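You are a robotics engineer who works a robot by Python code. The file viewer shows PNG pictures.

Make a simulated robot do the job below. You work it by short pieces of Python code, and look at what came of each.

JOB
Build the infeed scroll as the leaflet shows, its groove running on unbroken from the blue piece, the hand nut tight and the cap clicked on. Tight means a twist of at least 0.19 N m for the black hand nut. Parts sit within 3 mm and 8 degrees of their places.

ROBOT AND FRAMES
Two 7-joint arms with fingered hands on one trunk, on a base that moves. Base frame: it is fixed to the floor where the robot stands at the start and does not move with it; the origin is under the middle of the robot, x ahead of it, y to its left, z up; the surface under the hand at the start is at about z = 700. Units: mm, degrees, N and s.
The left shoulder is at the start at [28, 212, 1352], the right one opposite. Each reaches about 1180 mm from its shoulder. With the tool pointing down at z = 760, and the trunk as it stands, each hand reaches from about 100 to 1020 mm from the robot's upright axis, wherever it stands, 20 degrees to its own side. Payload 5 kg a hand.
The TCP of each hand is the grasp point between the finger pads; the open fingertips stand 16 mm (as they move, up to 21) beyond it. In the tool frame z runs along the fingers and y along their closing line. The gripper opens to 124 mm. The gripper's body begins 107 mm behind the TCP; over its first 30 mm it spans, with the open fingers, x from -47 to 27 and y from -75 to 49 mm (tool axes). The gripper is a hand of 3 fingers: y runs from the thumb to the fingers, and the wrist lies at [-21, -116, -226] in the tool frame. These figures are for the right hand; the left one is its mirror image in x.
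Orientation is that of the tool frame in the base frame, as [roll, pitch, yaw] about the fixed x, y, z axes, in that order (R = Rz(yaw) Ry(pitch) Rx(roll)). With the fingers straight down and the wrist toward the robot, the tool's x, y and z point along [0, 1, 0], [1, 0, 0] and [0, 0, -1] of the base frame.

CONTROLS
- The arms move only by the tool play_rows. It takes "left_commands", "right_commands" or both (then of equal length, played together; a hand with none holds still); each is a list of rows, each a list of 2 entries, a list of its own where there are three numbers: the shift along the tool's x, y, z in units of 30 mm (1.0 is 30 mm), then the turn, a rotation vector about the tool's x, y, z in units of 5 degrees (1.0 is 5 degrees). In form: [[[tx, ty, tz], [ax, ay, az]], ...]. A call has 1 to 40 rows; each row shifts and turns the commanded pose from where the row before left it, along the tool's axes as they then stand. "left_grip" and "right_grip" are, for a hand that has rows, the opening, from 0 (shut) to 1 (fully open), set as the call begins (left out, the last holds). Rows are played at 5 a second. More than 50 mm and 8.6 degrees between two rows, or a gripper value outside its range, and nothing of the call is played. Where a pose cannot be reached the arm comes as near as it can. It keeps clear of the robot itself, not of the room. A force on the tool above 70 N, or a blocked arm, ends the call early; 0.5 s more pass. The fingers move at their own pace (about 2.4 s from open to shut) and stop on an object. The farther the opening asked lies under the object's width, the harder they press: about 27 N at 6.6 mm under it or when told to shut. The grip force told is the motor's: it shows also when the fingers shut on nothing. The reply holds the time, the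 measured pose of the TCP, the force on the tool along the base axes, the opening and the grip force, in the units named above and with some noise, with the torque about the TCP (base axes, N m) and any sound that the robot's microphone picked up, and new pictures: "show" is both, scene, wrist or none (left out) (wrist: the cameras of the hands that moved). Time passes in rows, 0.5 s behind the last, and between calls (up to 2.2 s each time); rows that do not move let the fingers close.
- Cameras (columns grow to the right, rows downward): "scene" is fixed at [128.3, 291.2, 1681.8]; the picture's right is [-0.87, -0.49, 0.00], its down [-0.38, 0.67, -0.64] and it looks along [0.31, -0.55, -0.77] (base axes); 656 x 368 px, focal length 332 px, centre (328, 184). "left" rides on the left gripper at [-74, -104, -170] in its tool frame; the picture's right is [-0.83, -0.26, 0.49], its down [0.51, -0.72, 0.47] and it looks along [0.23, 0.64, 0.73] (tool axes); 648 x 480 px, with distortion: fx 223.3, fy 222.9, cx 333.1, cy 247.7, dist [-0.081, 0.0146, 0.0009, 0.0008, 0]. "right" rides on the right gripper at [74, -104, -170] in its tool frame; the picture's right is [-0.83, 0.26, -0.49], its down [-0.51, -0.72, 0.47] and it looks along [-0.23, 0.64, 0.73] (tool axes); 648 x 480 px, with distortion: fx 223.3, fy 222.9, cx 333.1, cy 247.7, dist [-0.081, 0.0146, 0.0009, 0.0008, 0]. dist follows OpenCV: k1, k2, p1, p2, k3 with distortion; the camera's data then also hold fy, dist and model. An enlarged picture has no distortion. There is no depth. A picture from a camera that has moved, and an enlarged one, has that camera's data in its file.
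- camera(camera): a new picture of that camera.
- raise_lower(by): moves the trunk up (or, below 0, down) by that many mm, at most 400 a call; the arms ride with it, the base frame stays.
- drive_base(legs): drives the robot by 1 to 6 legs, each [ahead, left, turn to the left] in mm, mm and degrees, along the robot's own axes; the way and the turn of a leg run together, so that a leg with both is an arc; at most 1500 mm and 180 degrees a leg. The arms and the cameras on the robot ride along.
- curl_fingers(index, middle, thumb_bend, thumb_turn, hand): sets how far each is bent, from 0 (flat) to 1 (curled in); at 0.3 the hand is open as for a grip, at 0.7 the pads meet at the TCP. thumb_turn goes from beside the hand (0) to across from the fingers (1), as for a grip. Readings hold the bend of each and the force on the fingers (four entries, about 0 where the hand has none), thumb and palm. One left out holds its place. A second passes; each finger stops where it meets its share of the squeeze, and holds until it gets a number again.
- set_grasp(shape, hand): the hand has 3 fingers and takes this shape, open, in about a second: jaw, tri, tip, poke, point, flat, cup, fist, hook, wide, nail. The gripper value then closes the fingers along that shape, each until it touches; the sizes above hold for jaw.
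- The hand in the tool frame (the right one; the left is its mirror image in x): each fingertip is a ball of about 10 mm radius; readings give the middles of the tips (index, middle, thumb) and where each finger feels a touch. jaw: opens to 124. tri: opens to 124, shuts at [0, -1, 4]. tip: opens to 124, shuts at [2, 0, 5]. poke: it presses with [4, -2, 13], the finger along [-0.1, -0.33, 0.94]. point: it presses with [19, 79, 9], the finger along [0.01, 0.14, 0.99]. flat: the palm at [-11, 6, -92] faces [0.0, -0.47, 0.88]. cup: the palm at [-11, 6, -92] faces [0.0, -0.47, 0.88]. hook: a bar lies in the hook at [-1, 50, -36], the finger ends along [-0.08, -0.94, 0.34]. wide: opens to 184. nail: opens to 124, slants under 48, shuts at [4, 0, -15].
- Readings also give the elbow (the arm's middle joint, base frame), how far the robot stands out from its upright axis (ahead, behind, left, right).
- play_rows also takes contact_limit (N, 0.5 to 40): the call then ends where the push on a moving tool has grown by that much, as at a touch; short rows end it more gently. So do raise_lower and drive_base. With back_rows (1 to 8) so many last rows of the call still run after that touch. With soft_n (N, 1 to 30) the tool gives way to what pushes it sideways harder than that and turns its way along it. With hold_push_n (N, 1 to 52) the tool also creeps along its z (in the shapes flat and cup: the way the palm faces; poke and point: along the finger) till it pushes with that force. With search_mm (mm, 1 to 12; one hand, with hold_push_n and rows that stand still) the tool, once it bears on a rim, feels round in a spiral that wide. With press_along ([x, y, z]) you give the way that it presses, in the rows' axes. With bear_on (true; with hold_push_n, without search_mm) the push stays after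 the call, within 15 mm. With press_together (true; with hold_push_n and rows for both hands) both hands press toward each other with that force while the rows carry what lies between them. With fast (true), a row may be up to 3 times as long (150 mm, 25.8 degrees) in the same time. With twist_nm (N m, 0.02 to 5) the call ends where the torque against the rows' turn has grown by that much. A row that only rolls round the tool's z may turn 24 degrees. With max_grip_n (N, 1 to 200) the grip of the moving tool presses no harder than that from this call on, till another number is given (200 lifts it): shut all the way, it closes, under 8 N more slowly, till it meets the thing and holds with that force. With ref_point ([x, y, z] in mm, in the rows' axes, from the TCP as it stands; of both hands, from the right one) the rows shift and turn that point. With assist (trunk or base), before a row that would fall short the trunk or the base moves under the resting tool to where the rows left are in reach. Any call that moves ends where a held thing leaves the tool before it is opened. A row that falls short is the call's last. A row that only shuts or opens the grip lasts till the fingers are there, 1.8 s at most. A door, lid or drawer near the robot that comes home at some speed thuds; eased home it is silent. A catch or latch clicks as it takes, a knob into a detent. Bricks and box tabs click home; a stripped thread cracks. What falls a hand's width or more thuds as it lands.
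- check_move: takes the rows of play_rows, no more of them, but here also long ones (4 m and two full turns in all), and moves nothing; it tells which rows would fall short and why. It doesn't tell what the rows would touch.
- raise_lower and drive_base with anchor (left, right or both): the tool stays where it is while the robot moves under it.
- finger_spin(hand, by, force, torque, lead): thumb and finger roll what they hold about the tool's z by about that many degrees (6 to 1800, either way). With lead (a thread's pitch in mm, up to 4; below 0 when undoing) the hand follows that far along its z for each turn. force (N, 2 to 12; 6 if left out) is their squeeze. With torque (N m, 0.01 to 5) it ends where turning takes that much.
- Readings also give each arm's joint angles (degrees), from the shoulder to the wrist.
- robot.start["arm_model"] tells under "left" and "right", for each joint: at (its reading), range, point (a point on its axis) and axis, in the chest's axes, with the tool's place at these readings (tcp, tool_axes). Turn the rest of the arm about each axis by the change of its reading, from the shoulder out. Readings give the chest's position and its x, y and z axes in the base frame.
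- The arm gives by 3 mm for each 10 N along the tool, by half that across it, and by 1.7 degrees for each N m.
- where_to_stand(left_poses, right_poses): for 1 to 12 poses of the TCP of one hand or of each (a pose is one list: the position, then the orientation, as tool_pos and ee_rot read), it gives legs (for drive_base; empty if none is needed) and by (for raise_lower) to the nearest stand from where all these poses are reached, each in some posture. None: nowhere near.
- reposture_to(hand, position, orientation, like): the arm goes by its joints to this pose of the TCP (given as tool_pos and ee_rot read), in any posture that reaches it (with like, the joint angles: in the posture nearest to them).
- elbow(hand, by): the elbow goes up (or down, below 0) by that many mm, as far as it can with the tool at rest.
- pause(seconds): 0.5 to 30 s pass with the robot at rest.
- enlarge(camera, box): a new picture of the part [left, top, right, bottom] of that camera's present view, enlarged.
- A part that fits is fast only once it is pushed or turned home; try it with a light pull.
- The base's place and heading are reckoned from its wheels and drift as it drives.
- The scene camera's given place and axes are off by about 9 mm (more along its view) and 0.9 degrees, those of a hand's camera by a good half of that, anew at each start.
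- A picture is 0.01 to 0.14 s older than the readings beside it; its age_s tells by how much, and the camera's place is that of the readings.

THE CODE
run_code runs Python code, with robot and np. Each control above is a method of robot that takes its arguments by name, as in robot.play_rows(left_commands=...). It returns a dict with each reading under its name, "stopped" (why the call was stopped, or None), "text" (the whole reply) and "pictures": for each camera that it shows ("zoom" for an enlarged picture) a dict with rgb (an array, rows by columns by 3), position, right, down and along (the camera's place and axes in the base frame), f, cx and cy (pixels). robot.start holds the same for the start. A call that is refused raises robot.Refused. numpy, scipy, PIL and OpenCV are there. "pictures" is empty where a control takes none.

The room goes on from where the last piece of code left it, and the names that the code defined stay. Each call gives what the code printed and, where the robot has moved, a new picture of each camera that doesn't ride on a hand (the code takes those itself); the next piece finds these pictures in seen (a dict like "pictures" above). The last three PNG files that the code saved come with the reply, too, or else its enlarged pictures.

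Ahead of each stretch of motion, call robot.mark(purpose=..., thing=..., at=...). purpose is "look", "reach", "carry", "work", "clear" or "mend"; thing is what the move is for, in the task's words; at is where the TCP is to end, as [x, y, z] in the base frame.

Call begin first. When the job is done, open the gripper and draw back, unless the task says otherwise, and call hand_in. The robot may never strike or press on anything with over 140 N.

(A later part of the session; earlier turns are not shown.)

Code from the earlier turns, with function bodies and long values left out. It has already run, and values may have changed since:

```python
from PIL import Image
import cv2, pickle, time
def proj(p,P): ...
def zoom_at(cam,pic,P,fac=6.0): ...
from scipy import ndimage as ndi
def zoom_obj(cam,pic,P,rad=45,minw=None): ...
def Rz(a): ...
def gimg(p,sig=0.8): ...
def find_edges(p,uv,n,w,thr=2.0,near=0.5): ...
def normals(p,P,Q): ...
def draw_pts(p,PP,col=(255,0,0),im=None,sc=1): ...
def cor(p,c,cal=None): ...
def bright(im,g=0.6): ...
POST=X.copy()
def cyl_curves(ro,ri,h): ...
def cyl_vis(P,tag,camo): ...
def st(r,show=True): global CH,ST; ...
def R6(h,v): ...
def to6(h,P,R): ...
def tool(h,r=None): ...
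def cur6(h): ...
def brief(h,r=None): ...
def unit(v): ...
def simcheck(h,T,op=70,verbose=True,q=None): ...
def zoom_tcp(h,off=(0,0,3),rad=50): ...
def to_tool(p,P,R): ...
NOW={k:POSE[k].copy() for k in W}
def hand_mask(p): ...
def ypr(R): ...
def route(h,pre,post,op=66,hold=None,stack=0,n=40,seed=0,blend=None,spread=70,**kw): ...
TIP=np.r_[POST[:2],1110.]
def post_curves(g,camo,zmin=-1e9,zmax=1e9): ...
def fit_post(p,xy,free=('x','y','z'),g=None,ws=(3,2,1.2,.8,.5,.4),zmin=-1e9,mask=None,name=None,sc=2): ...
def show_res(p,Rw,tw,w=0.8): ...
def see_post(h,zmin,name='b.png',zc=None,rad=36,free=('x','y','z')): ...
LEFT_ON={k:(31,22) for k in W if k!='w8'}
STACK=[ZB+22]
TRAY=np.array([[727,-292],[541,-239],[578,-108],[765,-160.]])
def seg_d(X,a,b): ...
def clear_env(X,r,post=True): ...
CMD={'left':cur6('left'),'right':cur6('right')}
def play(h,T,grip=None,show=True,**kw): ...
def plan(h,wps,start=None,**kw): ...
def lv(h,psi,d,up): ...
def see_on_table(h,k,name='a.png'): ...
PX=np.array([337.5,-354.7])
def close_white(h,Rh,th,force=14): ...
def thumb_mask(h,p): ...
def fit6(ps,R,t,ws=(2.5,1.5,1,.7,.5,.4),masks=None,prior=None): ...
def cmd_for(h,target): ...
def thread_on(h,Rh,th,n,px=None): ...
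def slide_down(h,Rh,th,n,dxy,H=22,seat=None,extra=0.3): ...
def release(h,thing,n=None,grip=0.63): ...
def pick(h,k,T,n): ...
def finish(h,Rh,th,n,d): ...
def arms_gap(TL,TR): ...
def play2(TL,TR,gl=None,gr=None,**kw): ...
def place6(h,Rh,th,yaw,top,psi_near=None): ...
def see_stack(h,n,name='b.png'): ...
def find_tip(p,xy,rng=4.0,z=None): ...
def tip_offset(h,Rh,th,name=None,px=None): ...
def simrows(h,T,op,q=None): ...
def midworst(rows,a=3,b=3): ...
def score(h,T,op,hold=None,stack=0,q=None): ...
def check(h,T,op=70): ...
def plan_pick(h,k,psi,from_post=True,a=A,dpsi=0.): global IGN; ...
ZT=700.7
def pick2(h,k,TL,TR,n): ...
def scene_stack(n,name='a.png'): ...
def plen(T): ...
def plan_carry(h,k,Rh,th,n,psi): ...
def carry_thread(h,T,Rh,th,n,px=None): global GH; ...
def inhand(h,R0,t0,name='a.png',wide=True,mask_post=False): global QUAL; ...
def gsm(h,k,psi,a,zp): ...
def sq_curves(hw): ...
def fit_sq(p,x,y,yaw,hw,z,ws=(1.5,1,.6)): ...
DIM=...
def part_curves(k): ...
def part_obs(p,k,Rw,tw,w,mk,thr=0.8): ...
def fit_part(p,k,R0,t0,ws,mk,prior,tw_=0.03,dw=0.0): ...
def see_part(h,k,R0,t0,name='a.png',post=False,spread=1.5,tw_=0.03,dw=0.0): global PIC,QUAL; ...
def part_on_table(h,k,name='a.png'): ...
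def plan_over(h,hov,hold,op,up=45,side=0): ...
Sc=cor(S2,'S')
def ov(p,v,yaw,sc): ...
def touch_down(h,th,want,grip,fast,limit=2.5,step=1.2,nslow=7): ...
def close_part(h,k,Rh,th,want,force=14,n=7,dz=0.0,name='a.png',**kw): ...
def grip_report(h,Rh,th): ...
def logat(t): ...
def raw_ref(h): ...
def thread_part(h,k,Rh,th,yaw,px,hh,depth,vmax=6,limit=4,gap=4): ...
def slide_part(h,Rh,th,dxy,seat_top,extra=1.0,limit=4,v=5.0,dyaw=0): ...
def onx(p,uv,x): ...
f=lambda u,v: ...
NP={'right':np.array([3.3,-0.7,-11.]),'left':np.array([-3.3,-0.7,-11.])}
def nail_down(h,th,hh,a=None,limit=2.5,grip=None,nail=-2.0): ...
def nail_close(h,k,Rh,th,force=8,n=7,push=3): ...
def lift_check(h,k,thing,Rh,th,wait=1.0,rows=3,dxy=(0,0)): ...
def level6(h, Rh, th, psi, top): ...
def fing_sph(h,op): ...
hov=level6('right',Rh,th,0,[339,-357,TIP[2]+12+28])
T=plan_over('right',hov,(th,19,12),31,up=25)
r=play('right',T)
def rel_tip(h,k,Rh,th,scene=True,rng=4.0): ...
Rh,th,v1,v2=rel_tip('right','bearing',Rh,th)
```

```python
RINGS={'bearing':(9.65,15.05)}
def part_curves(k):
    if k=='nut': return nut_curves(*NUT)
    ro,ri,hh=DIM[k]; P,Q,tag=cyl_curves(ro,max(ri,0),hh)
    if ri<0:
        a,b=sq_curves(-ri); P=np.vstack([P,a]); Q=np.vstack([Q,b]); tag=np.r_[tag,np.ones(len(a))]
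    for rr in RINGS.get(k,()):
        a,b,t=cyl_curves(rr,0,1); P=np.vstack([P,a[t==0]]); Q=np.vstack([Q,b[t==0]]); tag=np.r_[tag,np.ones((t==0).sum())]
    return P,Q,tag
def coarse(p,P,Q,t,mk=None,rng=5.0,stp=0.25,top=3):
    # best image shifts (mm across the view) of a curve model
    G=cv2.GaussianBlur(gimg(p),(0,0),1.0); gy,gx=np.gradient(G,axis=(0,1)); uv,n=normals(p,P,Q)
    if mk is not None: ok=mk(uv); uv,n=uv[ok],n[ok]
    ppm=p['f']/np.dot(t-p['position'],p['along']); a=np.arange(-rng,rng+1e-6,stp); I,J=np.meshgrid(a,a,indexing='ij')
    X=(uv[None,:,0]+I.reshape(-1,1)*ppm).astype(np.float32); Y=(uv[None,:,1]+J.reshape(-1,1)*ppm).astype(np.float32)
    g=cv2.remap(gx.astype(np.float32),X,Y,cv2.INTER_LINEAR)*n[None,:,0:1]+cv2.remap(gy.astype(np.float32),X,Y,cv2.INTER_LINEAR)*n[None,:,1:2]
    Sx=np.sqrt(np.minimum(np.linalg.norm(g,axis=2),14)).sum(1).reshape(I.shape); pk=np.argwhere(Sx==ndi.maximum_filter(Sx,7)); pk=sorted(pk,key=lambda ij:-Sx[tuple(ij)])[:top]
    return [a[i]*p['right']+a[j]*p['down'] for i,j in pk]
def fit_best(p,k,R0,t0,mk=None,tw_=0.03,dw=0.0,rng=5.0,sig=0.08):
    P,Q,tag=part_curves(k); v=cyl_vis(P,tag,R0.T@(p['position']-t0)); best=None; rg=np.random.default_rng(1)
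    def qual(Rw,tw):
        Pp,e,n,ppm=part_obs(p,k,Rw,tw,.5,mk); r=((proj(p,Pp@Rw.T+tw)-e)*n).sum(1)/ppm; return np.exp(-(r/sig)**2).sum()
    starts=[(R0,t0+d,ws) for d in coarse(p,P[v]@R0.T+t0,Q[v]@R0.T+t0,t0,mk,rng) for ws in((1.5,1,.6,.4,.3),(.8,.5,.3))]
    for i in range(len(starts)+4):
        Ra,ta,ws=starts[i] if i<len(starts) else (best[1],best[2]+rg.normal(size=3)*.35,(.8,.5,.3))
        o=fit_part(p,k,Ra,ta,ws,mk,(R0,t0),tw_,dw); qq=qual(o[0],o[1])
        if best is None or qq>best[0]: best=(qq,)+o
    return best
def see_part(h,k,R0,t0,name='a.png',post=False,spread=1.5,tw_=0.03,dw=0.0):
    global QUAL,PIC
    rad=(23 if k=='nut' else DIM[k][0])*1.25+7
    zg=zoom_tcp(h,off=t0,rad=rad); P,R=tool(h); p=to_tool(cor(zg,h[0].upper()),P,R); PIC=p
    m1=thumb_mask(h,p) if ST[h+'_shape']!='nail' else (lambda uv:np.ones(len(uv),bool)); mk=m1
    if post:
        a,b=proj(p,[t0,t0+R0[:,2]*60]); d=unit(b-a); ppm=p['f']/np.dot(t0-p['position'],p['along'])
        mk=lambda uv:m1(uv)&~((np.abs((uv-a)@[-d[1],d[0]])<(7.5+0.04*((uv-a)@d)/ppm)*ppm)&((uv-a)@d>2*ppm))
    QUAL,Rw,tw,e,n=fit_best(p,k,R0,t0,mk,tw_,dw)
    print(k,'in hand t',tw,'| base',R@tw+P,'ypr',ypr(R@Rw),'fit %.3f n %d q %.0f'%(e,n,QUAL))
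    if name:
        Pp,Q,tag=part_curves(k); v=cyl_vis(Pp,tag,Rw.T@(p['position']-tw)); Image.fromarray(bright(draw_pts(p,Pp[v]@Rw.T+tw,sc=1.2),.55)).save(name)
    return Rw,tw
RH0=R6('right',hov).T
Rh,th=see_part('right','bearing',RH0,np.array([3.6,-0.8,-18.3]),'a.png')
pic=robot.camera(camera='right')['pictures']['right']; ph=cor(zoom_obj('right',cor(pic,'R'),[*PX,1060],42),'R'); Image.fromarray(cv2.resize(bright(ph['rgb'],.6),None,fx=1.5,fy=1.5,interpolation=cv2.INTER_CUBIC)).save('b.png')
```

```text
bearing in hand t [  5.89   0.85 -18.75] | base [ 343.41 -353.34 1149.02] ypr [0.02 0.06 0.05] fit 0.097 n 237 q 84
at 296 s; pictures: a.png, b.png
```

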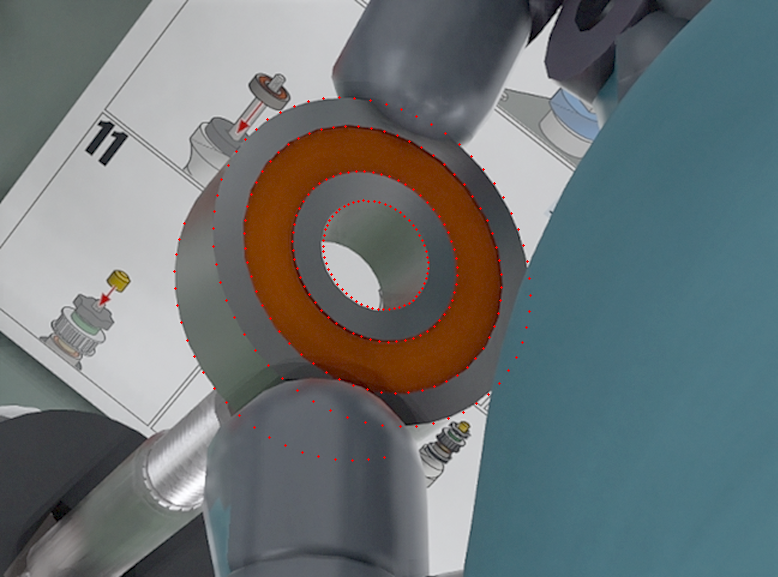

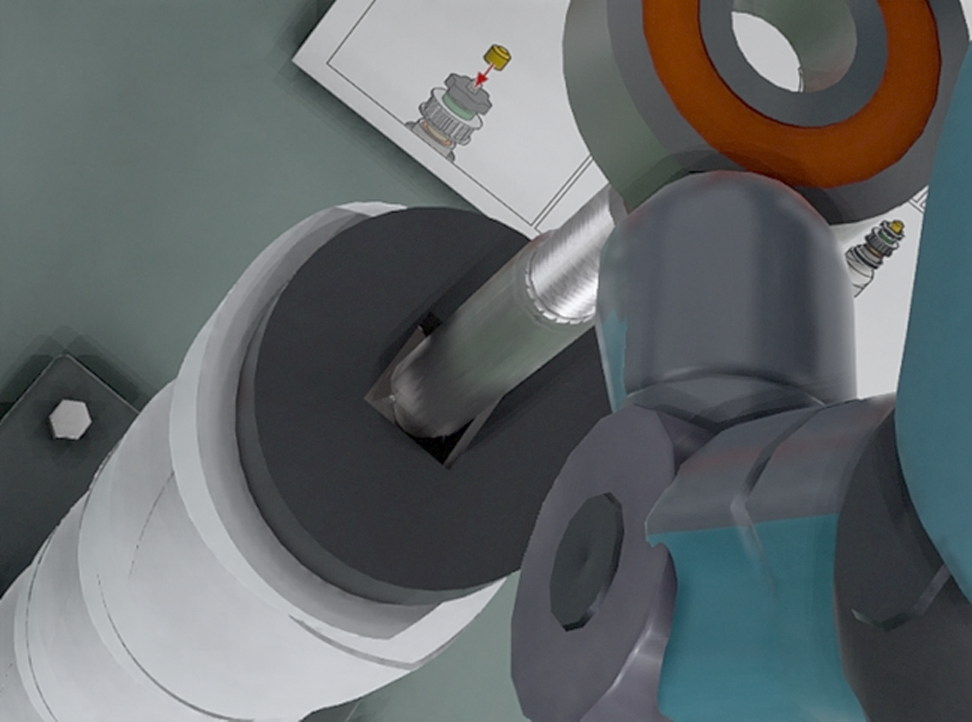

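```python
def shaft_line(p,xy,z0,z1,r,ws=(2.5,1.2,.6),mk=None):
    # lateral place of the shaft's axis (across the view) from its two outlines
    xy=np.array(xy,float); zs=np.linspace(z0,z1,30); o=unit(np.r_[p['position'][:2]-xy,0]); nn=np.array([-o[1],o[0],0]); s=0.; 
    for w in ws:
        res=[]
        for sgn in(-1,1):
            P=np.c_[0*zs+xy[0],0*zs+xy[1],zs]+nn*(s+sgn*r); uv,n=normals(p,P,P+[0,0,.1]); ppm=p['f']/((P-p['position'])@p['along'])
            e,ok=find_edges(p,uv,n,max(2,w*np.median(ppm)),thr=0.8); k_=((proj(p,P+nn*.1)-uv)*n).sum(1)/.1; res.append(np.median((((e-uv)*n).sum(1)/k_)[ok]))
        s+=np.mean(res)
    return xy+nn[:2]*s,nn[:2],r+(res[1]-res[0])/2
def scene_rel(k,Rw,guess):
    ps=cor(zoom_at('scene',Sc,[*PX,TIP[2]+15]),'S'); xs,s2=find_tip(ps,PX,3.0); Xs=np.r_[xs,TIP[2]]
    q,Ra,ts,e,n=fit_best(ps,k,Rw,Xs+guess,None,0.2,0.5,rng=6,sig=0.15)
    a=np.radians(np.arange(0,360,24.)); ring=np.c_[3.96*np.cos(a),3.96*np.sin(a),0*a]
    Pp,Q,tag=part_curves(k); vis=cyl_vis(Pp,tag,ps['position']-ts); im=draw_pts(ps,np.vstack([Pp[vis][::2]@Ra.T+ts,ring+Xs]),sc=4); u=(proj(ps,[Xs+[0,0,15]])[0]*4).astype(int)
    Image.fromarray(bright(im[max(0,u[1]-400):u[1]+400,max(0,u[0]-400):u[0]+400],.7)).save('c.png')
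    print('scene: tip',xs,'part - tip',ts-Xs,'ypr',ypr(Ra),'q %.0f'%q); return ts-Xs,unit(ts-ps['position'])
P,R=tool('right'); top=R@th+P
q,Rd,td,e,n=fit_best(ph,'disc',Rz(-14.8),np.r_[PX,1030.7],None,0.3,0.0); print('disc',td,ypr(Rd),q,e)
sl=shaft_line(ph,td[:2],1045,1078,5.92); print('shaft',sl)
Pp,Q,tag=part_curves('disc'); Image.fromarray(bright(draw_pts(ph,Pp@Rd.T+td,sc=1.5),.6)).save('b.png')
vh=top-np.r_[sl[0],td[2]+80.6]; print('hand: part - tip',vh)
vs,ds=scene_rel('bearing',R@Rh,vh)
dh=unit(top-ph['position']); M1=np.eye(3)-np.outer(dh,dh)*0.9; M2=np.eye(3)-np.outer(ds,ds); v=np.linalg.solve(M1+M2,M1@vh+M2@vs); print('joint',v,'miss',np.linalg.norm(M2@(v-vs)))
```

```text
disc [ 339.2  -355.73 1030.17] [-16.15   0.05   0.18] 88.1193207740047 0.028707430378229072
shaft (array([ 339.31, -355.54]), array([-0.49, -0.87]), np.float64(6.012254385340281))
hand: part - tip [ 4.1   2.2  38.25]
scene: tip [ 338.06 -356.38] part - tip [ 5.49 -1.83 33.78] ypr [ 0.02  0.27 -0.09] q 171
joint [ 4.3   2.16 37.39] miss 0.3276833886295332
at 296 s; pictures: b.png, c.png
```

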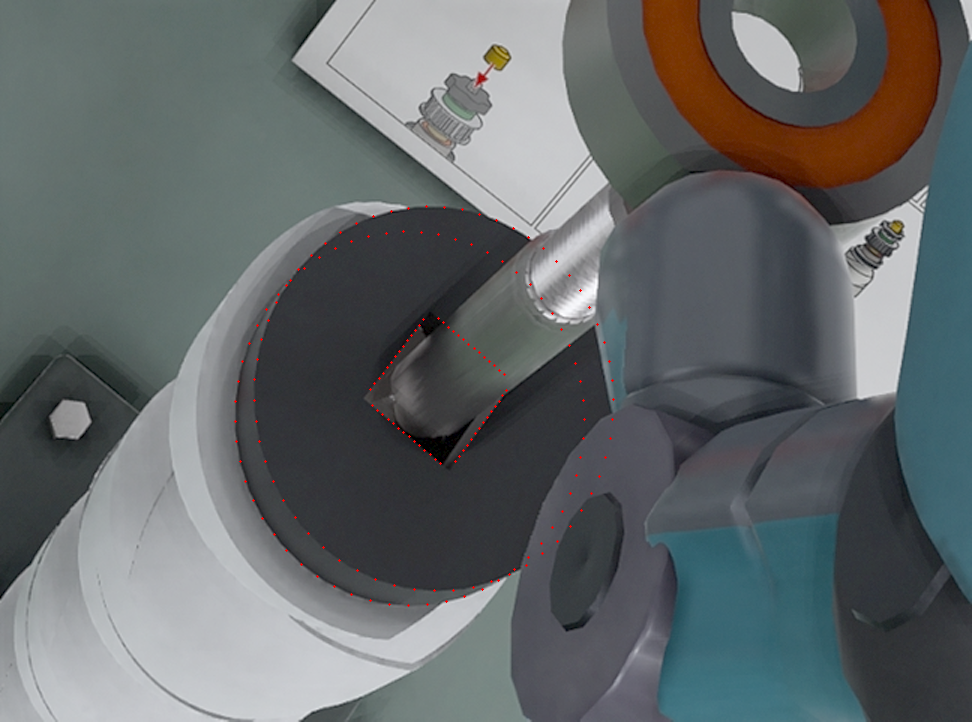

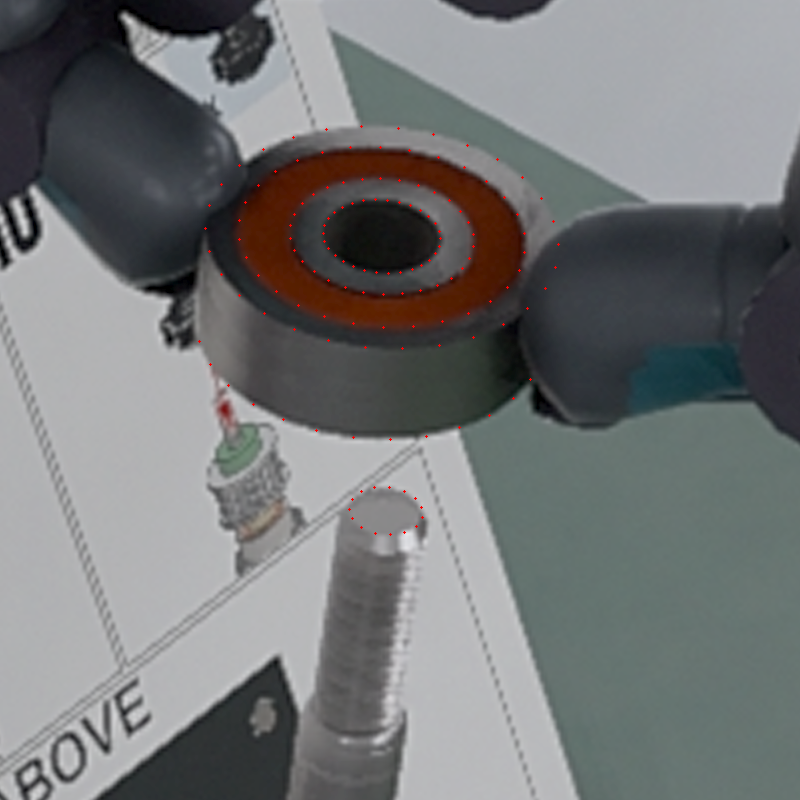

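```python
def rel_hand(h,k,Rh,th,ref='disc',zref=1030.7,z0=1045,z1=1078,r=5.92,post=False,rad=40):
    c=h[0].upper(); Rh,th=see_part(h,k,Rh,th,'a.png',post=post); P,R=tool(h); top=R@th+P
    pic=robot.camera(camera=h)['pictures'][h]; ph=cor(zoom_obj(h,cor(pic,c),[*PX,zref+15],rad),c)
    q,Rd,td,e,n=fit_best(ph,ref,Rz(-15.5),np.r_[PX+[1,-.5],zref],None,0.3,0.02); sl=shaft_line(ph,td[:2],z0,z1,r) if z1>z0 else (td[:2],0,0)
    Pp,Q,tag=part_curves(ref); vis=cyl_vis(Pp,tag,ph['position']-td); Image.fromarray(bright(draw_pts(ph,Pp[vis]@Rd.T+td,sc=1.2),.6)).save('b.png')
    v=top-np.r_[sl[0],td[2]+TIP[2]-zref]; print(ref,td,'q %.0f'%q,'shaft',sl[0],np.round(sl[2],2),'| part - tip',v); return Rh,th,v,unit(top-ph['position'])
def scene_side(k,Rw,v,z0=1050,z1=1078,r=5.92):
    ps=cor(zoom_at('scene',Sc,[*PX,TIP[2]-10]),'S'); Xs=np.array([338.06,-356.38,TIP[2]])
    q,Ra,ts,e,n=fit_best(ps,k,Rw,Xs+v,None,0.2,2.0,rng=5,sig=0.15)
    Pp,Q,tag=part_curves(k); vis=cyl_vis(Pp,tag,ps['position']-ts); im=draw_pts(ps,Pp[vis][::2]@Ra.T+ts,sc=4); u=(proj(ps,[ts])[0]*4).astype(int)
    Image.fromarray(bright(im[max(0,u[1]-300):u[1]+500,max(0,u[0]-400):u[0]+400],.7)).save('c.png')
    print('scene: part - tip',ts-Xs,'q %.0f'%q); return ts-Xs,unit(ts-ps['position'])
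def joint(vh,dh,vs,ds):
    M1=np.eye(3)-np.outer(dh,dh)*0.9; M2=np.eye(3)-np.outer(ds,ds); v=np.linalg.solve(M1+M2,M1@vh+M2@vs); print('joint',v,'miss %.2f'%np.linalg.norm(M2@(v-vs))); return v
def lower_to(h,v,hh,gap=4.0):
    c=CMD[h]; D=v[2]-hh-gap; T=plan(h,[c+[-v[0],-v[1],-D*0.6,0,0,0],c+[-v[0],-v[1],-D,0,0,0]],blend=6,vmax=10,ein=1,eout=2); r=play(h,T); assert not r['stopped']
lower_to('right',v,12)
Rh,th,vh,dh=rel_hand('right','bearing',Rh,th)
vs,ds=scene_side('bearing',tool('right')[1]@Rh,vh); v=joint(vh,dh,vs,ds)
```

```text
right t 297.0 stop None pose [ 337.6 -359.  1108.1    0.1    7.1    0.8] F [0.0, -0.5, -0.4] Tq [0.03, -0.01, 0.02] open 30.8 grip 9.0
   tips [[4.2, 25.1, -14.5], [-12.4, -4.2, -69.6], [2.7, -28.0, -16.6]] ff [7.9, 0.1, 0.0, 0.0, 7.7, 0.0] q [65.7, 29.5, -50.3, 124.7, 41.2, -97.4, 56.1] elb [29.8, -735.1, 1109.0] chest [-233.4, -236.1, 1357.8]
   >> right_touch: [[3.2, 17.6, -14.9], -, [5.0, -19.0, -15.6]]
   >> right joints allow a turn about the tool's z of: [100.0, -230.0]
   >> stops so far: 1
bearing in hand t [  3.92   0.47 -19.42] | base [ 338.34 -357.51 1127.85] ypr [ 0.12  0.11 -0.01] fit 0.092 n 237 q 91
disc [ 338.71 -358.16 1030.48] q 86 shaft [ 338.83 -357.93] 5.99 | part - tip [-0.49  0.42 16.77]
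scene: part - tip [ 1.29 -4.68 11.23] q 180
joint [-0.25  0.38 15.88] miss 0.31
at 297 s; pictures: scene, a.png, b.png, c.png
```

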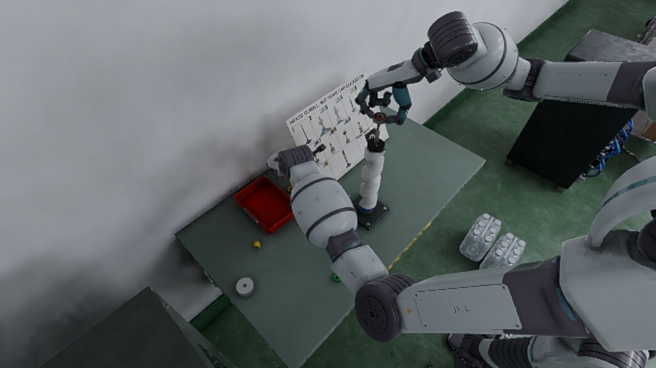

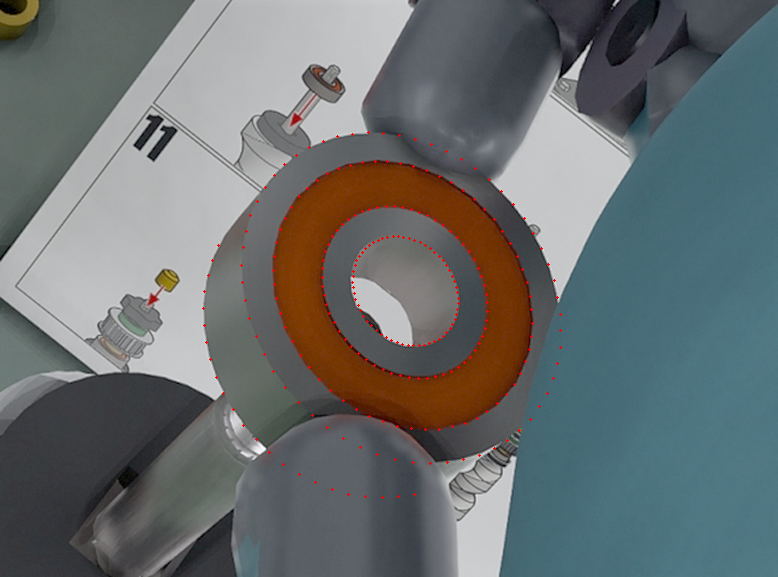

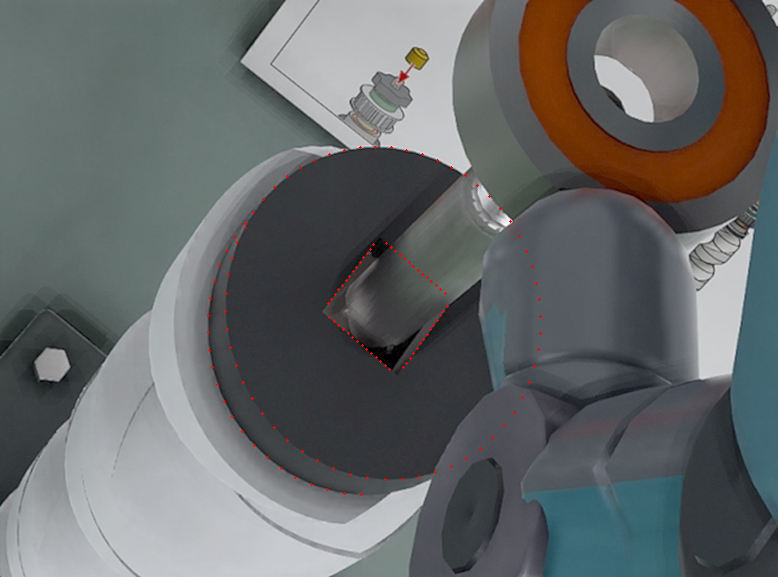

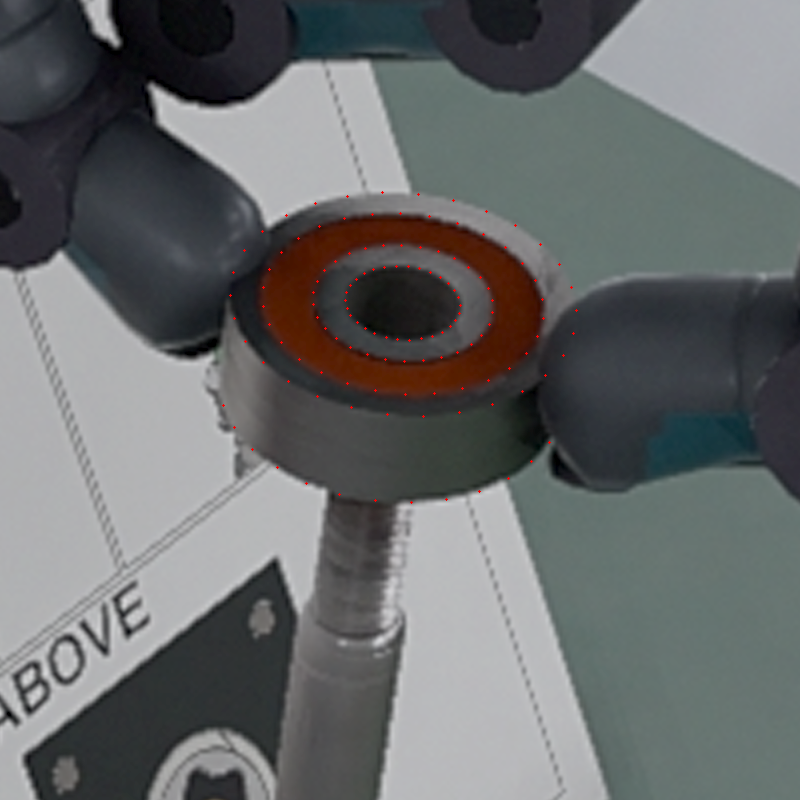

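```python
def slide_rel(h,v,seat_top,extra=0.8,limit=4,vm=5.0):
    D=v[2]+TIP[2]-seat_top+extra; zs=[0.,2.5]
    while zs[-1]<D-0.01: zs.append(min(D,zs[-1]+min(vm,max(1.2,0.45*(D-zs[-1])))))
    c=CMD[h]; T=np.array([c+np.r_[-v[:2]*min(1,i),-z,0,0,0] for i,z in enumerate(zs)]); print('rows',len(T)-1,'way %.1f'%D)
    r=play(h,T,contact_limit=limit); print('went %.1f'%(c[2]-cur6(h)[2])); return r
r=slide_rel('right',v,1042.7)
Rh,th=see_part('right','bearing',Rh,th,'a.png',post=True)
vs,ds=scene_side('bearing',np.eye(3),np.array([0,0,1042.7-TIP[2]]))
```

```text
rows 20 way 85.3
right t 301.2 stop None pose [ 338.1 -359.9 1024.2    0.1    7.1    0.7] F [-0.8, 0.5, 4.4] Tq [0.02, -0.08, 0.03] open 30.1 grip 9.1
   tips [[4.8, 24.9, -13.3], [-13.3, -3.4, -70.8], [3.7, -26.0, -16.9]] ff [11.8, 0.0, 0.1, 0.0, 9.7, 0.1] q [59.0, 31.5, -54.1, 123.1, 34.3, -89.4, 55.2] elb [-8.6, -741.2, 1071.3] chest [-233.8, -235.9, 1357.9]
   >> right_touch: [[5.1, 19.5, -11.7], -, [5.5, -17.0, -15.7]]
   >> right joints allow a turn about the tool's z of: [100.0, -230.0]
   >> stops so far: 1
went 85.8
bearing in hand t [  4.55   1.57 -18.49] | base [ 339.89 -357.67 1043.08] ypr [ 0.1   2.28 -0.23] fit 0.079 n 175 q 75
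scene: part - tip [  0.37   0.22 -68.7 ] q 104
at 301 s; pictures: scene, a.png, c.png
```

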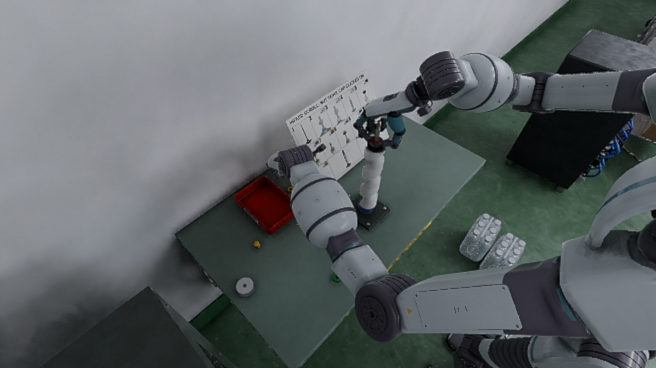

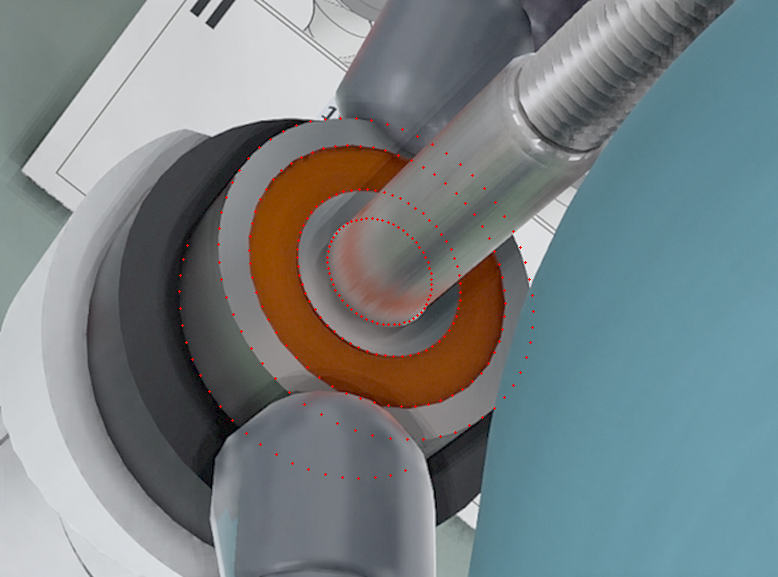

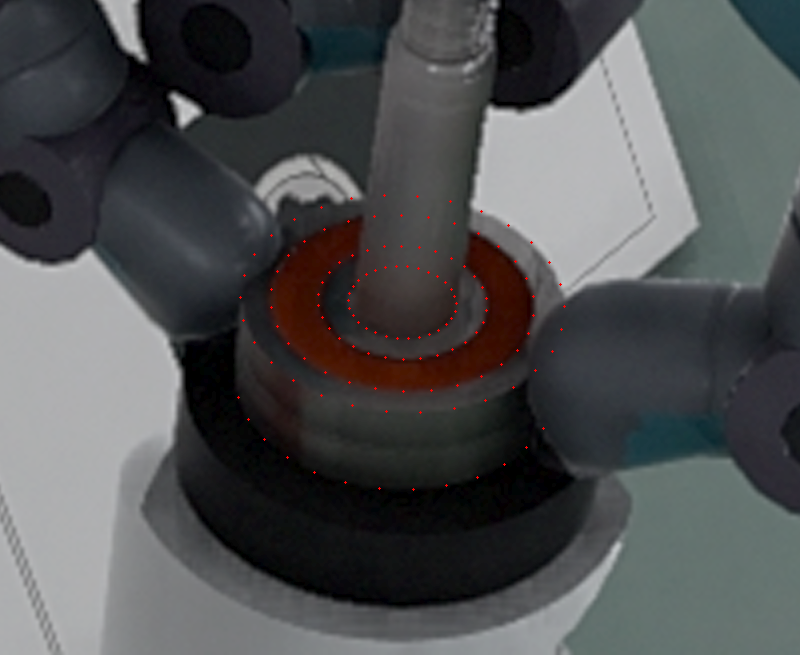

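```python
def release_nail(h,thing,grip=0.37,up=1.5,n=2):
    robot.mark(purpose='clear',thing=thing,at=cur6(h)[:3].tolist())
    c=CMD[h]; r=play(h,np.array([c]+[c+[0,0,up,0,0,0]]*n),grip=grip); return r
release_nail('right','bearing'); STACK[0]=1042.7
robot.mark(purpose='reach',thing='brass spacer',at=[621.,-301.,700.])
r=st(robot.set_grasp(shape='nail',hand='left'))
Rh,th=part_on_table('left','brass','a.png'); P,R=tool('left')
IGN={'brass'}; c=CMD['right']
TR=plan('right',[c+lv('right',c[3],75,35),np.array([250,-530,1010,10,4,0.])],blend=50,n=10); check('right',TR,47)
g=np.r_[0,0,0,-14,7,0.]; g[:3]=np.r_[(0.5*(R@th+P)[:2]+0.5*NOW['brass'][:2]),ZT+12]-R6('left',g)@NP['left']*[1,1,0]
TL=plan('left',[g],n=len(TR)-1); check('left',TL,36); print(g,min(arms_gap(TL,TR)))
```

```text
right t 302.1 stop None pose [ 337.8 -360.  1023.7    0.1    7.1    0.7] F [-0.5, -0.5, 1.9] Tq [0.0, -0.05, 0.0] open 35.5 grip 0.0
   tips [[4.0, 26.9, -14.7], [-13.3, -3.4, -70.8], [2.7, -29.7, -16.6]] ff [2.0, 0.1, 0.0, 0.0, 0.1, 0.0] q [59.0, 31.5, -54.1, 123.2, 34.3, -89.5, 55.2] elb [-8.6, -741.2, 1071.3] chest [-233.5, -236.0, 1357.7]
   >> right_touch: [[8.2, 20.9, -6.0], -, -]
   >> right joints allow a turn about the tool's z of: [100.0, -230.0]
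   >> stops so far: 1
brass in hand t [ 0.37 15.38 75.74] | base [ 621.92 -299.94  713.21] ypr [ 0.    0.01 -0.05] fit 0.083 n 145 q 66
   off by [0.42 0.76 0.51]
rows 10 ikerr 0 q [ 49.  58. -44. 131.  49. -71.  38.] elb [-186. -871. 1145.] {'f_post': (1, 0), 'f_stack': (-8, 0), 'lim4': (64, 10)}
  mid-way {'f_post': 43, 'f_stack': 27}
every row is in reach
rows 10 ikerr 0 q [ 47.  14. -28.  62.  20. -51.  22.] elb [137.  -9. 980.] {'f_leaf': (46, 9), 'f_table': (14, 10), 'f_tray': (5, 10)}
  mid-way {'f_leaf': 49, 'f_table': 29, 'f_tray': 16}
every row is in reach
[ 622.86 -298.61  712.7   -14.      7.      0.  ] 93
at 305 s; pictures: scene, a.png
```

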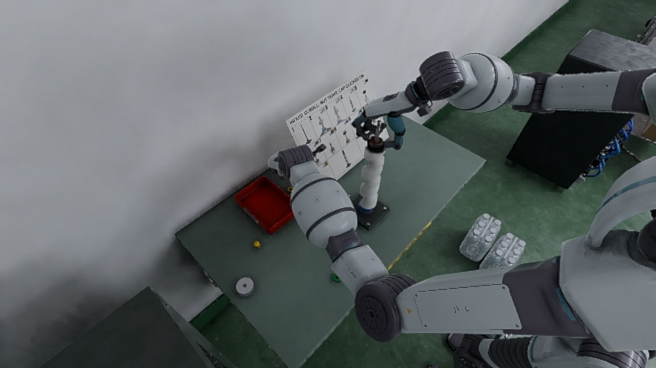

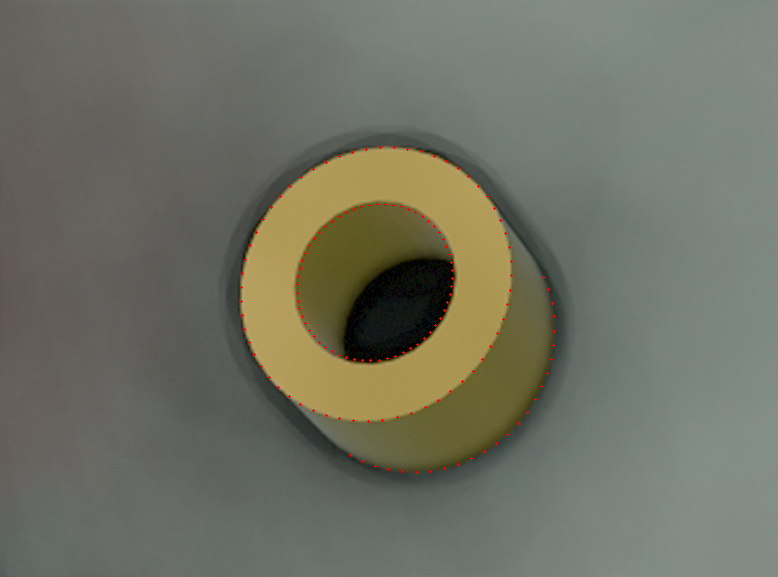

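```python
brief('right')
pic=robot.camera(camera='left')['pictures']['left']; ph=cor(zoom_obj('left',cor(pic,'L'),[630,-285,715],95),'L')
pts=np.array([TRAY[0]+(TRAY[1]-TRAY[0])*t for t in np.linspace(0,1,25)]); im=draw_pts(ph,np.c_[pts,0*pts[:,0]+737],sc=1.6); im=draw_pts(ph,np.c_[pts,0*pts[:,0]+ZT],(0,255,0),im=im,sc=1.6); Image.fromarray(bright(im,.6)).save('a.png')
print('brass to tray line',seg_d(NOW['brass'][None,:2],TRAY[0],TRAY[1]))
```

```text
right t 303.0 stop None pose [ 337.8 -360.  1023.7    0.1    7.1    0.8] F [-0.5, 0.2, -0.7] Tq [0.01, 0.03, 0.04] open 46.1 grip 0.1
   tips [[3.4, 32.5, -16.2], [-13.3, -4.2, -58.1], [2.3, -34.1, -15.6]] ff [0.0, 0.0, 0.0, 0.1, 0.0, 0.0] q [59.1, 31.5, -54.1, 123.1, 34.4, -89.6, 55.2] elb [-9.9, -741.6, 1071.5] chest [-233.3, -236.1, 1357.8]
   >> stops so far: 1
brass to tray line [37.28]
at 307 s; pictures: a.png
```

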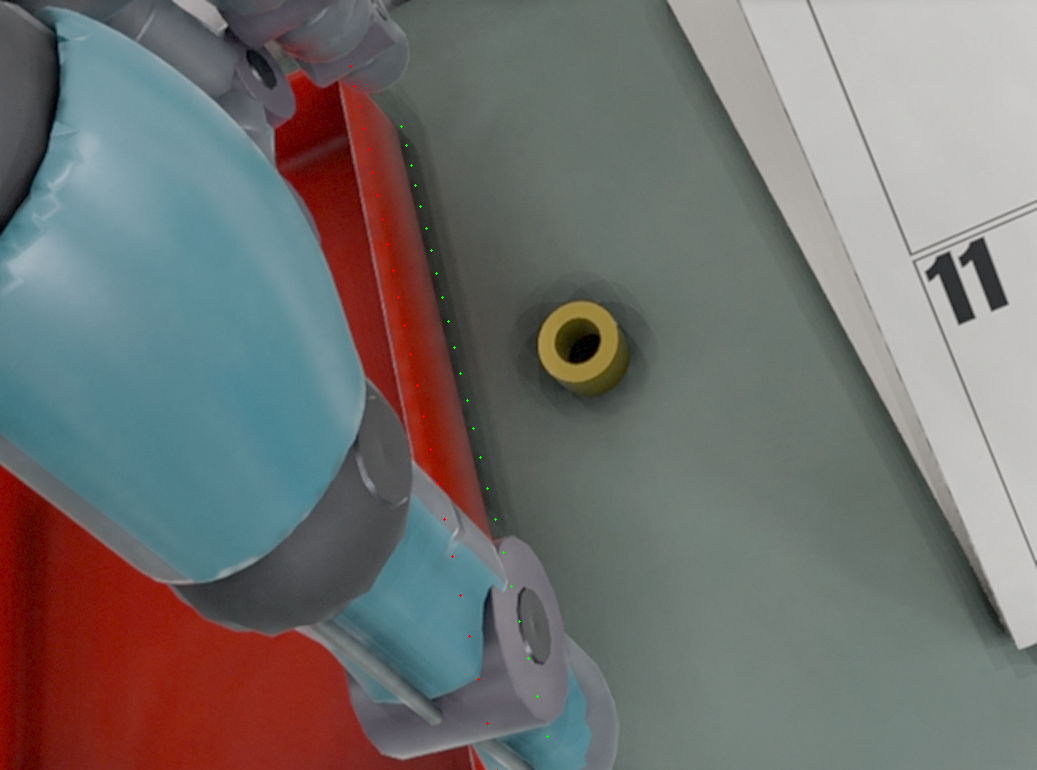

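```python
DIM['brass']=(10.55,6.15,12.0); NOW['brass'][:2]=(621.7,-300.3); TRAY=TRAY+np.array([[.8,2.9],[.8,2.9],[0,0],[0,0]])
g=np.r_[0,0,0,-16,4,0.]; g[:3]=np.r_[NOW['brass'][:2],ZT+20]-R6('left',g)@NP['left']*[1,1,0]
TL=plan('left',[g],n=len(TR)-1); check('left',TL,36); simcheck('left',np.array([g,g-[0,0,24,0,0,0]]),36)
r=play2(TL,TR,gl=0.27); assert not r['stopped']
Rh,th=part_on_table('left','brass','a.png')
z=zoom_tcp('left',off=(0,0,-15),rad=60); Image.fromarray(bright(z['rgb'],.6)).save('b.png')
p=cor(zoom_at('scene',Sc,[*POST[:2],1050]),'S'); o=fit_best(p,'bearing',np.eye(3),np.r_[338,-356.3,1042.7],None,0.2,2.0,sig=.15); print(o[0],o[2],ypr(o[1]))
Image.fromarray(cv2.resize(bright(p['rgb'],.6),None,fx=1.5,fy=1.5,interpolation=cv2.INTER_CUBIC)).save('c.png')
```

```text
rows 10 ikerr 0 q [ 47.  14. -30.  63.  19. -53.  21.] elb [141.  -8. 983.] {'f_wall': (69, 10), 'f_leaf': (46, 9), 'f_table': (22, 10), 'f_tray': (15, 10)}
  mid-way {'f_leaf': 48, 'f_table': 35, 'f_tray': 23}
every row is in reach
rows 1 ikerr 0 q [ 47.  13. -30.  60.  18. -50.  20.] elb [140. -15. 982.] {'leaf': (67, 1), 'f_wall': (69, 0), 'f_leaf': (45, 1), 'f_table': (-1, 1), 'f_tray': (4, 1)}
left t 311.6 stop None pose [ 622.8 -297.6  720.7  -15.8    4.    -0.3] F [0.5, 0.2, -0.4] Tq [0.02, 0.0, 0.01] open 36.8 grip 6.7
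   tips [[-4.3, 26.0, -14.2], [12.5, -3.3, -57.4], [-3.0, -28.1, -17.4]] ff [0.0, 0.0, 0.1, 0.0, 0.0, 0.0] q [47.2, 14.1, -29.3, 63.7, 18.1, -52.8, 20.9] elb [140.1, -9.1, 979.2] chest [-233.2, -236.1, 1357.5]
   >> left joints allow a turn about the tool's z of: [70.0, -90.0]
   >> right joints allow a turn about the tool's z of: [110.0, -220.0]
   >> stops so far: 1
right t 311.6 stop None pose [ 249.2 -528.9 1006.9    9.6    4.3   -0.1] F [-0.5, 0.7, 0.0] Tq [0.0, -0.03, -0.01] open 46.0 grip 0.0
   tips [[3.4, 32.5, -16.2], [-13.3, -4.2, -58.1], [2.3, -34.1, -15.6]] ff [0.1, 0.1, 0.0, 0.1, 0.0, 0.2] q [48.4, 58.0, -44.0, 131.1, 48.9, -71.1, 37.8] elb [-185.5, -872.2, 1141.5] chest [-233.2, -236.1, 1357.5]
   >> left joints allow a turn about the tool's z of: [70.0, -90.0]
   >> right joints allow a turn about the tool's z of: [110.0, -220.0]
   >> stops so far: 1
brass in hand t [-2.02 -0.94  7.5 ] | base [ 621.24 -299.79  713.36] ypr [-0.   -0.09  0.13] fit 0.064 n 131 q 69
   off by [-0.46  0.51  0.66]
136.82119503551863 [ 338.98 -359.63 1038.44] [ 0.   -0.17 -0.34]
at 312 s; pictures: scene, a.png, b.png, c.png
```

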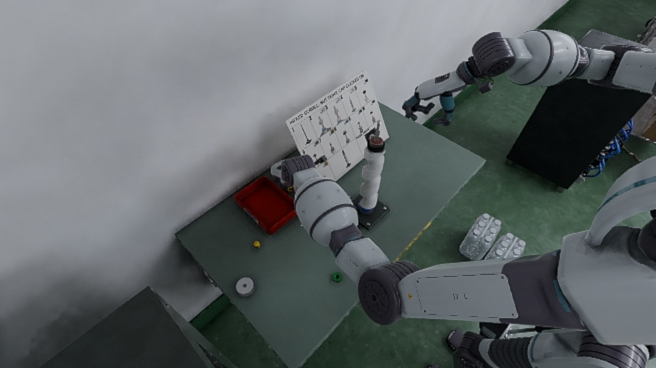

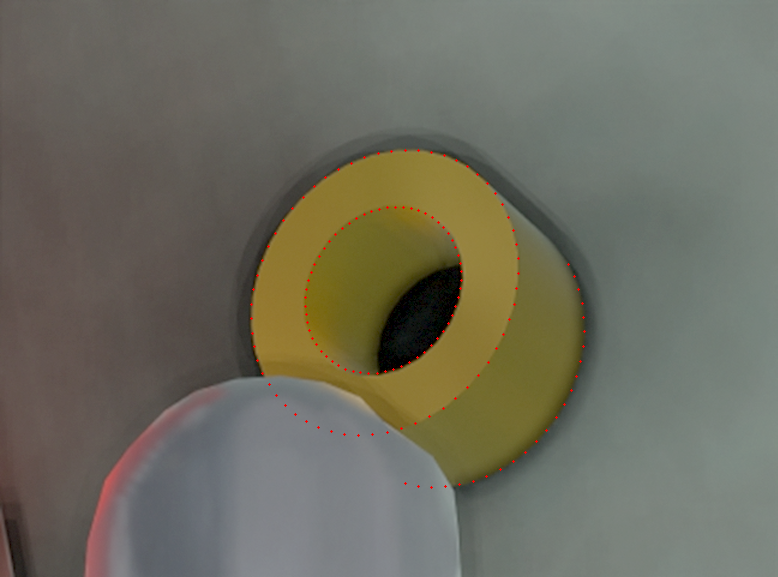

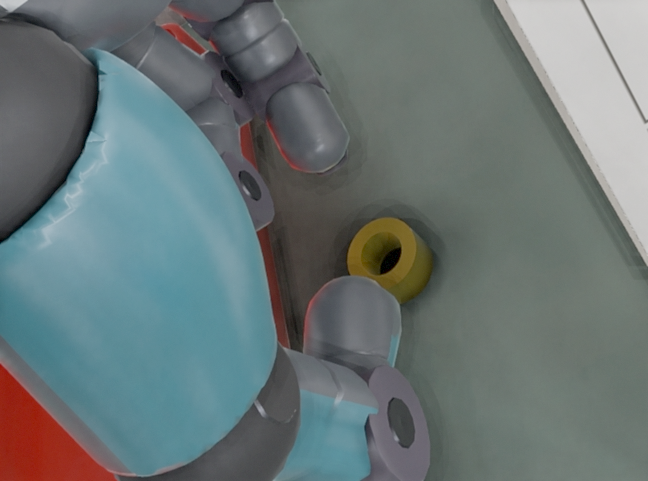

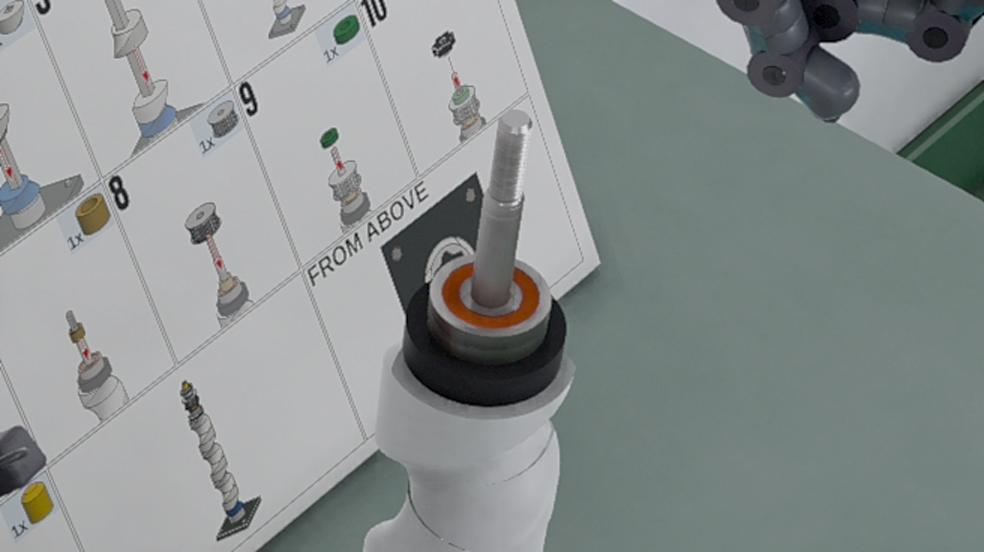

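```python
r=nail_down('left',th,12,nail=-4.5)
Rh,th=part_on_table('left','brass','a.png'); grip_report('left',Rh,th)
z=zoom_tcp('left',off=(0,0,-25),rad=60); Image.fromarray(bright(z['rgb'],.6)).save('b.png')
```

```text
shift [ -0.2    0.04 -23.84   0.     0.     0.3 ]
rows 12
left t 314.5 stop stopped in row 12 (left hand): the force on the tool changed by as much as was asked; the commanded pose now lies on the row's line, as far along as the tool got pose [ 623.9 -297.8  695.3  -15.8    3.7    0.1] F [-0.3, -0.8, 0.5] Tq [0.0, 0.01, 0.0] open 33.1 grip 0.1
   tips [[-4.4, 26.7, -13.6], [12.8, -3.9, -57.3], [-3.1, -26.2, -16.2]] ff [0.9, 0.0, 0.1, 0.0, 0.0, 0.0] q [47.3, 13.1, -29.5, 59.9, 17.6, -50.1, 20.3] elb [139.8, -17.3, 980.7] chest [-233.3, -236.1, 1357.5]
   >> left_touch: [[-9.0, 21.1, -4.7], -, -]
   >> left joints allow a turn about the tool's z of: [60.0, -90.0]
   >> stops so far: 1
   >> stopped in row 12 (left hand): the force on the tool changed by as much as was asked; the commanded pose now lies on the row's line, as far along as the tool got
brass in hand t [ -4.49  -0.5  -17.51] | base [ 622.53 -300.89  713.07] ypr [ 0.   -0.07  0.13] fit 0.051 n 142 q 76
   off by [ 0.83 -0.59  0.37]
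  tips over top face [-4.0, 38.5, -1.3] touch [[-9.0, 21.1, -4.7], None, None]
at 314 s; pictures: scene, a.png, b.png
```

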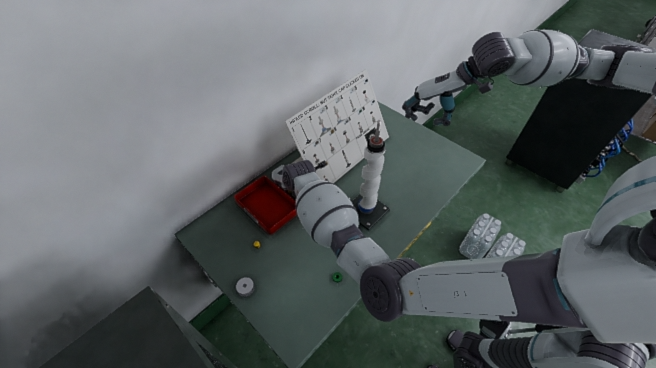

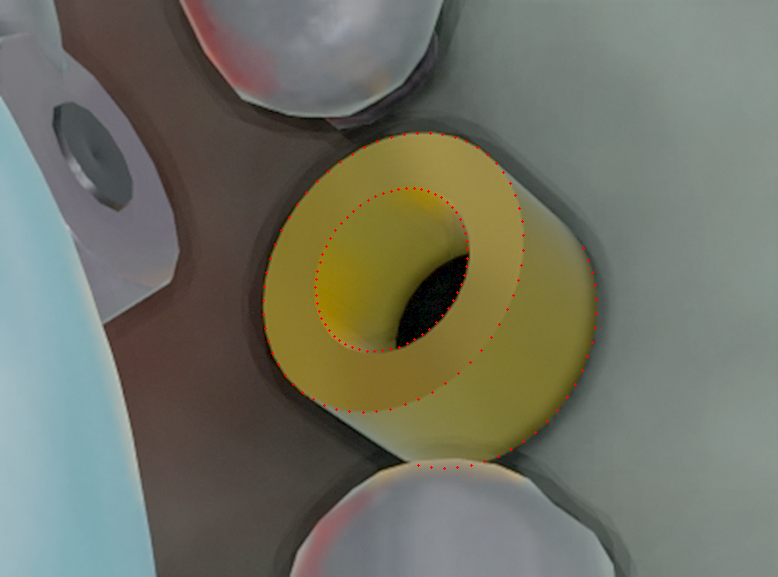

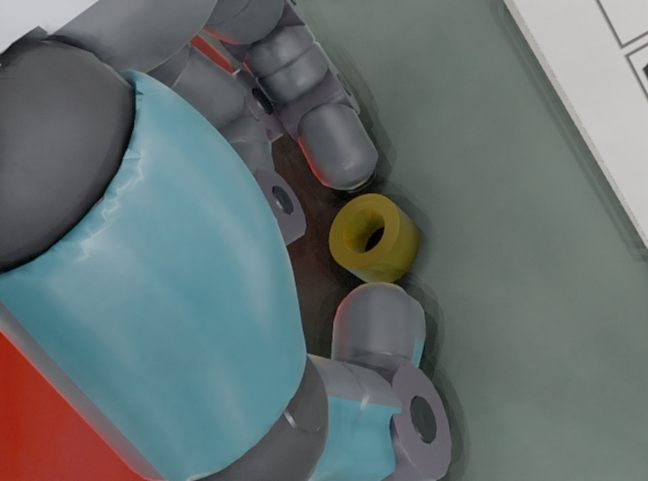

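```python
Rh,th=nail_close('left','brass',Rh,th,8)
assert ST['left_opening']>10 and ST['left_finger forces'][0]>4
Image.open('a.png').save('c.png')
Rh,th=lift_check('left','brass','brass spacer',Rh,th,1.0,rows=4)
```

```text
left t 317.6 stop None pose [ 623.6 -296.8  693.8  -15.8    3.7    0.1] F [-0.6, 0.2, 2.4] Tq [-0.01, -0.02, 0.01] open 13.5 grip 8.0
   tips [[-5.7, 15.4, -14.7], [13.2, -1.8, -70.9], [-2.9, -20.1, -17.1]] ff [8.3, 0.0, 0.0, 0.1, 6.9, 0.0] q [47.4, 13.0, -29.5, 59.7, 17.6, -49.8, 20.2] elb [142.6, -12.3, 978.4] chest [-233.5, -236.0, 1357.5]
   >> left_mean force: [0.26, 0.53, 3.42]
   >> left_touch: [[-4.9, 9.0, -11.8], -, [-3.5, -12.1, -15.8]]
   >> right_mean force: [0.01, 0.13, 0.04]
   >> left joints allow a turn about the tool's z of: [60.0, -80.0]
   >> stops so far: 1
brass in hand t [ -5.27  -2.47 -19.28] | base [ 620.16 -300.    713.38] ypr [ 0.   -0.73 -0.32] fit 0.059 n 121 q 57
  tips over top face [-4.8, 50.3, -2.0] touch [[-4.9, 9.0, -11.8], None, [-3.5, -12.1, -15.8]]
left t 318.9 stop None pose [ 623.2 -297.2  724.5  -15.8    3.7    0.1] F [0.1, -0.9, -0.9] Tq [0.01, -0.02, -0.04] open 13.0 grip 8.2
   tips [[-6.0, 14.2, -14.0], [13.2, -1.8, -70.9], [-2.9, -20.1, -17.1]] ff [6.0, 0.0, 0.0, 0.1, 6.2, 0.0] q [47.3, 14.0, -29.0, 64.0, 17.8, -53.8, 20.7] elb [141.6, -13.7, 983.5] chest [-233.2, -236.1, 1357.5]
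   >> left_touch: [[-3.4, 7.8, -15.0], -, [-4.7, -11.1, -15.8]]
   >> left joints allow a turn about the tool's z of: [70.0, -90.0]
   >> stops so far: 1
brass in hand t [ -4.7   -0.56 -18.49] | base [ 621.74 -300.42  743.26] ypr [-0.    0.68 -0.09] fit 0.076 n 121 q 58
  tips over top face [-4.3, 51.2, -1.7] touch [[-3.4, 7.8, -15.0], None, [-4.7, -11.1, -15.8]]
left t 319.9 stop None pose [ 623.5 -298.   724.9  -15.8    3.7    0.1] F [-0.3, -0.4, -0.8] Tq [0.02, 0.0, 0.04] open 13.0 grip 8.0
   tips [[-6.0, 14.2, -14.0], [13.2, -1.8, -70.9], [-2.9, -20.1, -17.1]] ff [6.2, 0.1, 0.0, 0.0, 6.1, 0.0] q [47.4, 13.9, -29.0, 63.9, 17.8, -53.8, 20.7] elb [141.6, -13.7, 983.5] chest [-233.1, -236.1, 1357.5]
   >> left_mean force: [0.11, 0.09, -0.39]
   >> left_touch: [[-3.1, 7.9, -15.0], -, [-5.2, -11.6, -15.8]]
   >> right_mean force: [-0.04, -0.03, -0.03]
   >> stops so far: 1
brass in hand t [ -3.92  -0.5  -18.41] | base [ 622.31 -300.49  743.52] ypr [-0.    0.73  0.06] fit 0.070 n 120 q 59
  tips over top face [-4.1, 51.3, -1.6] touch [[-3.1, 7.9, -15.0], None, [-5.2, -11.6, -15.8]]
at 320 s; pictures: scene, c.png, a.png, b.png
```

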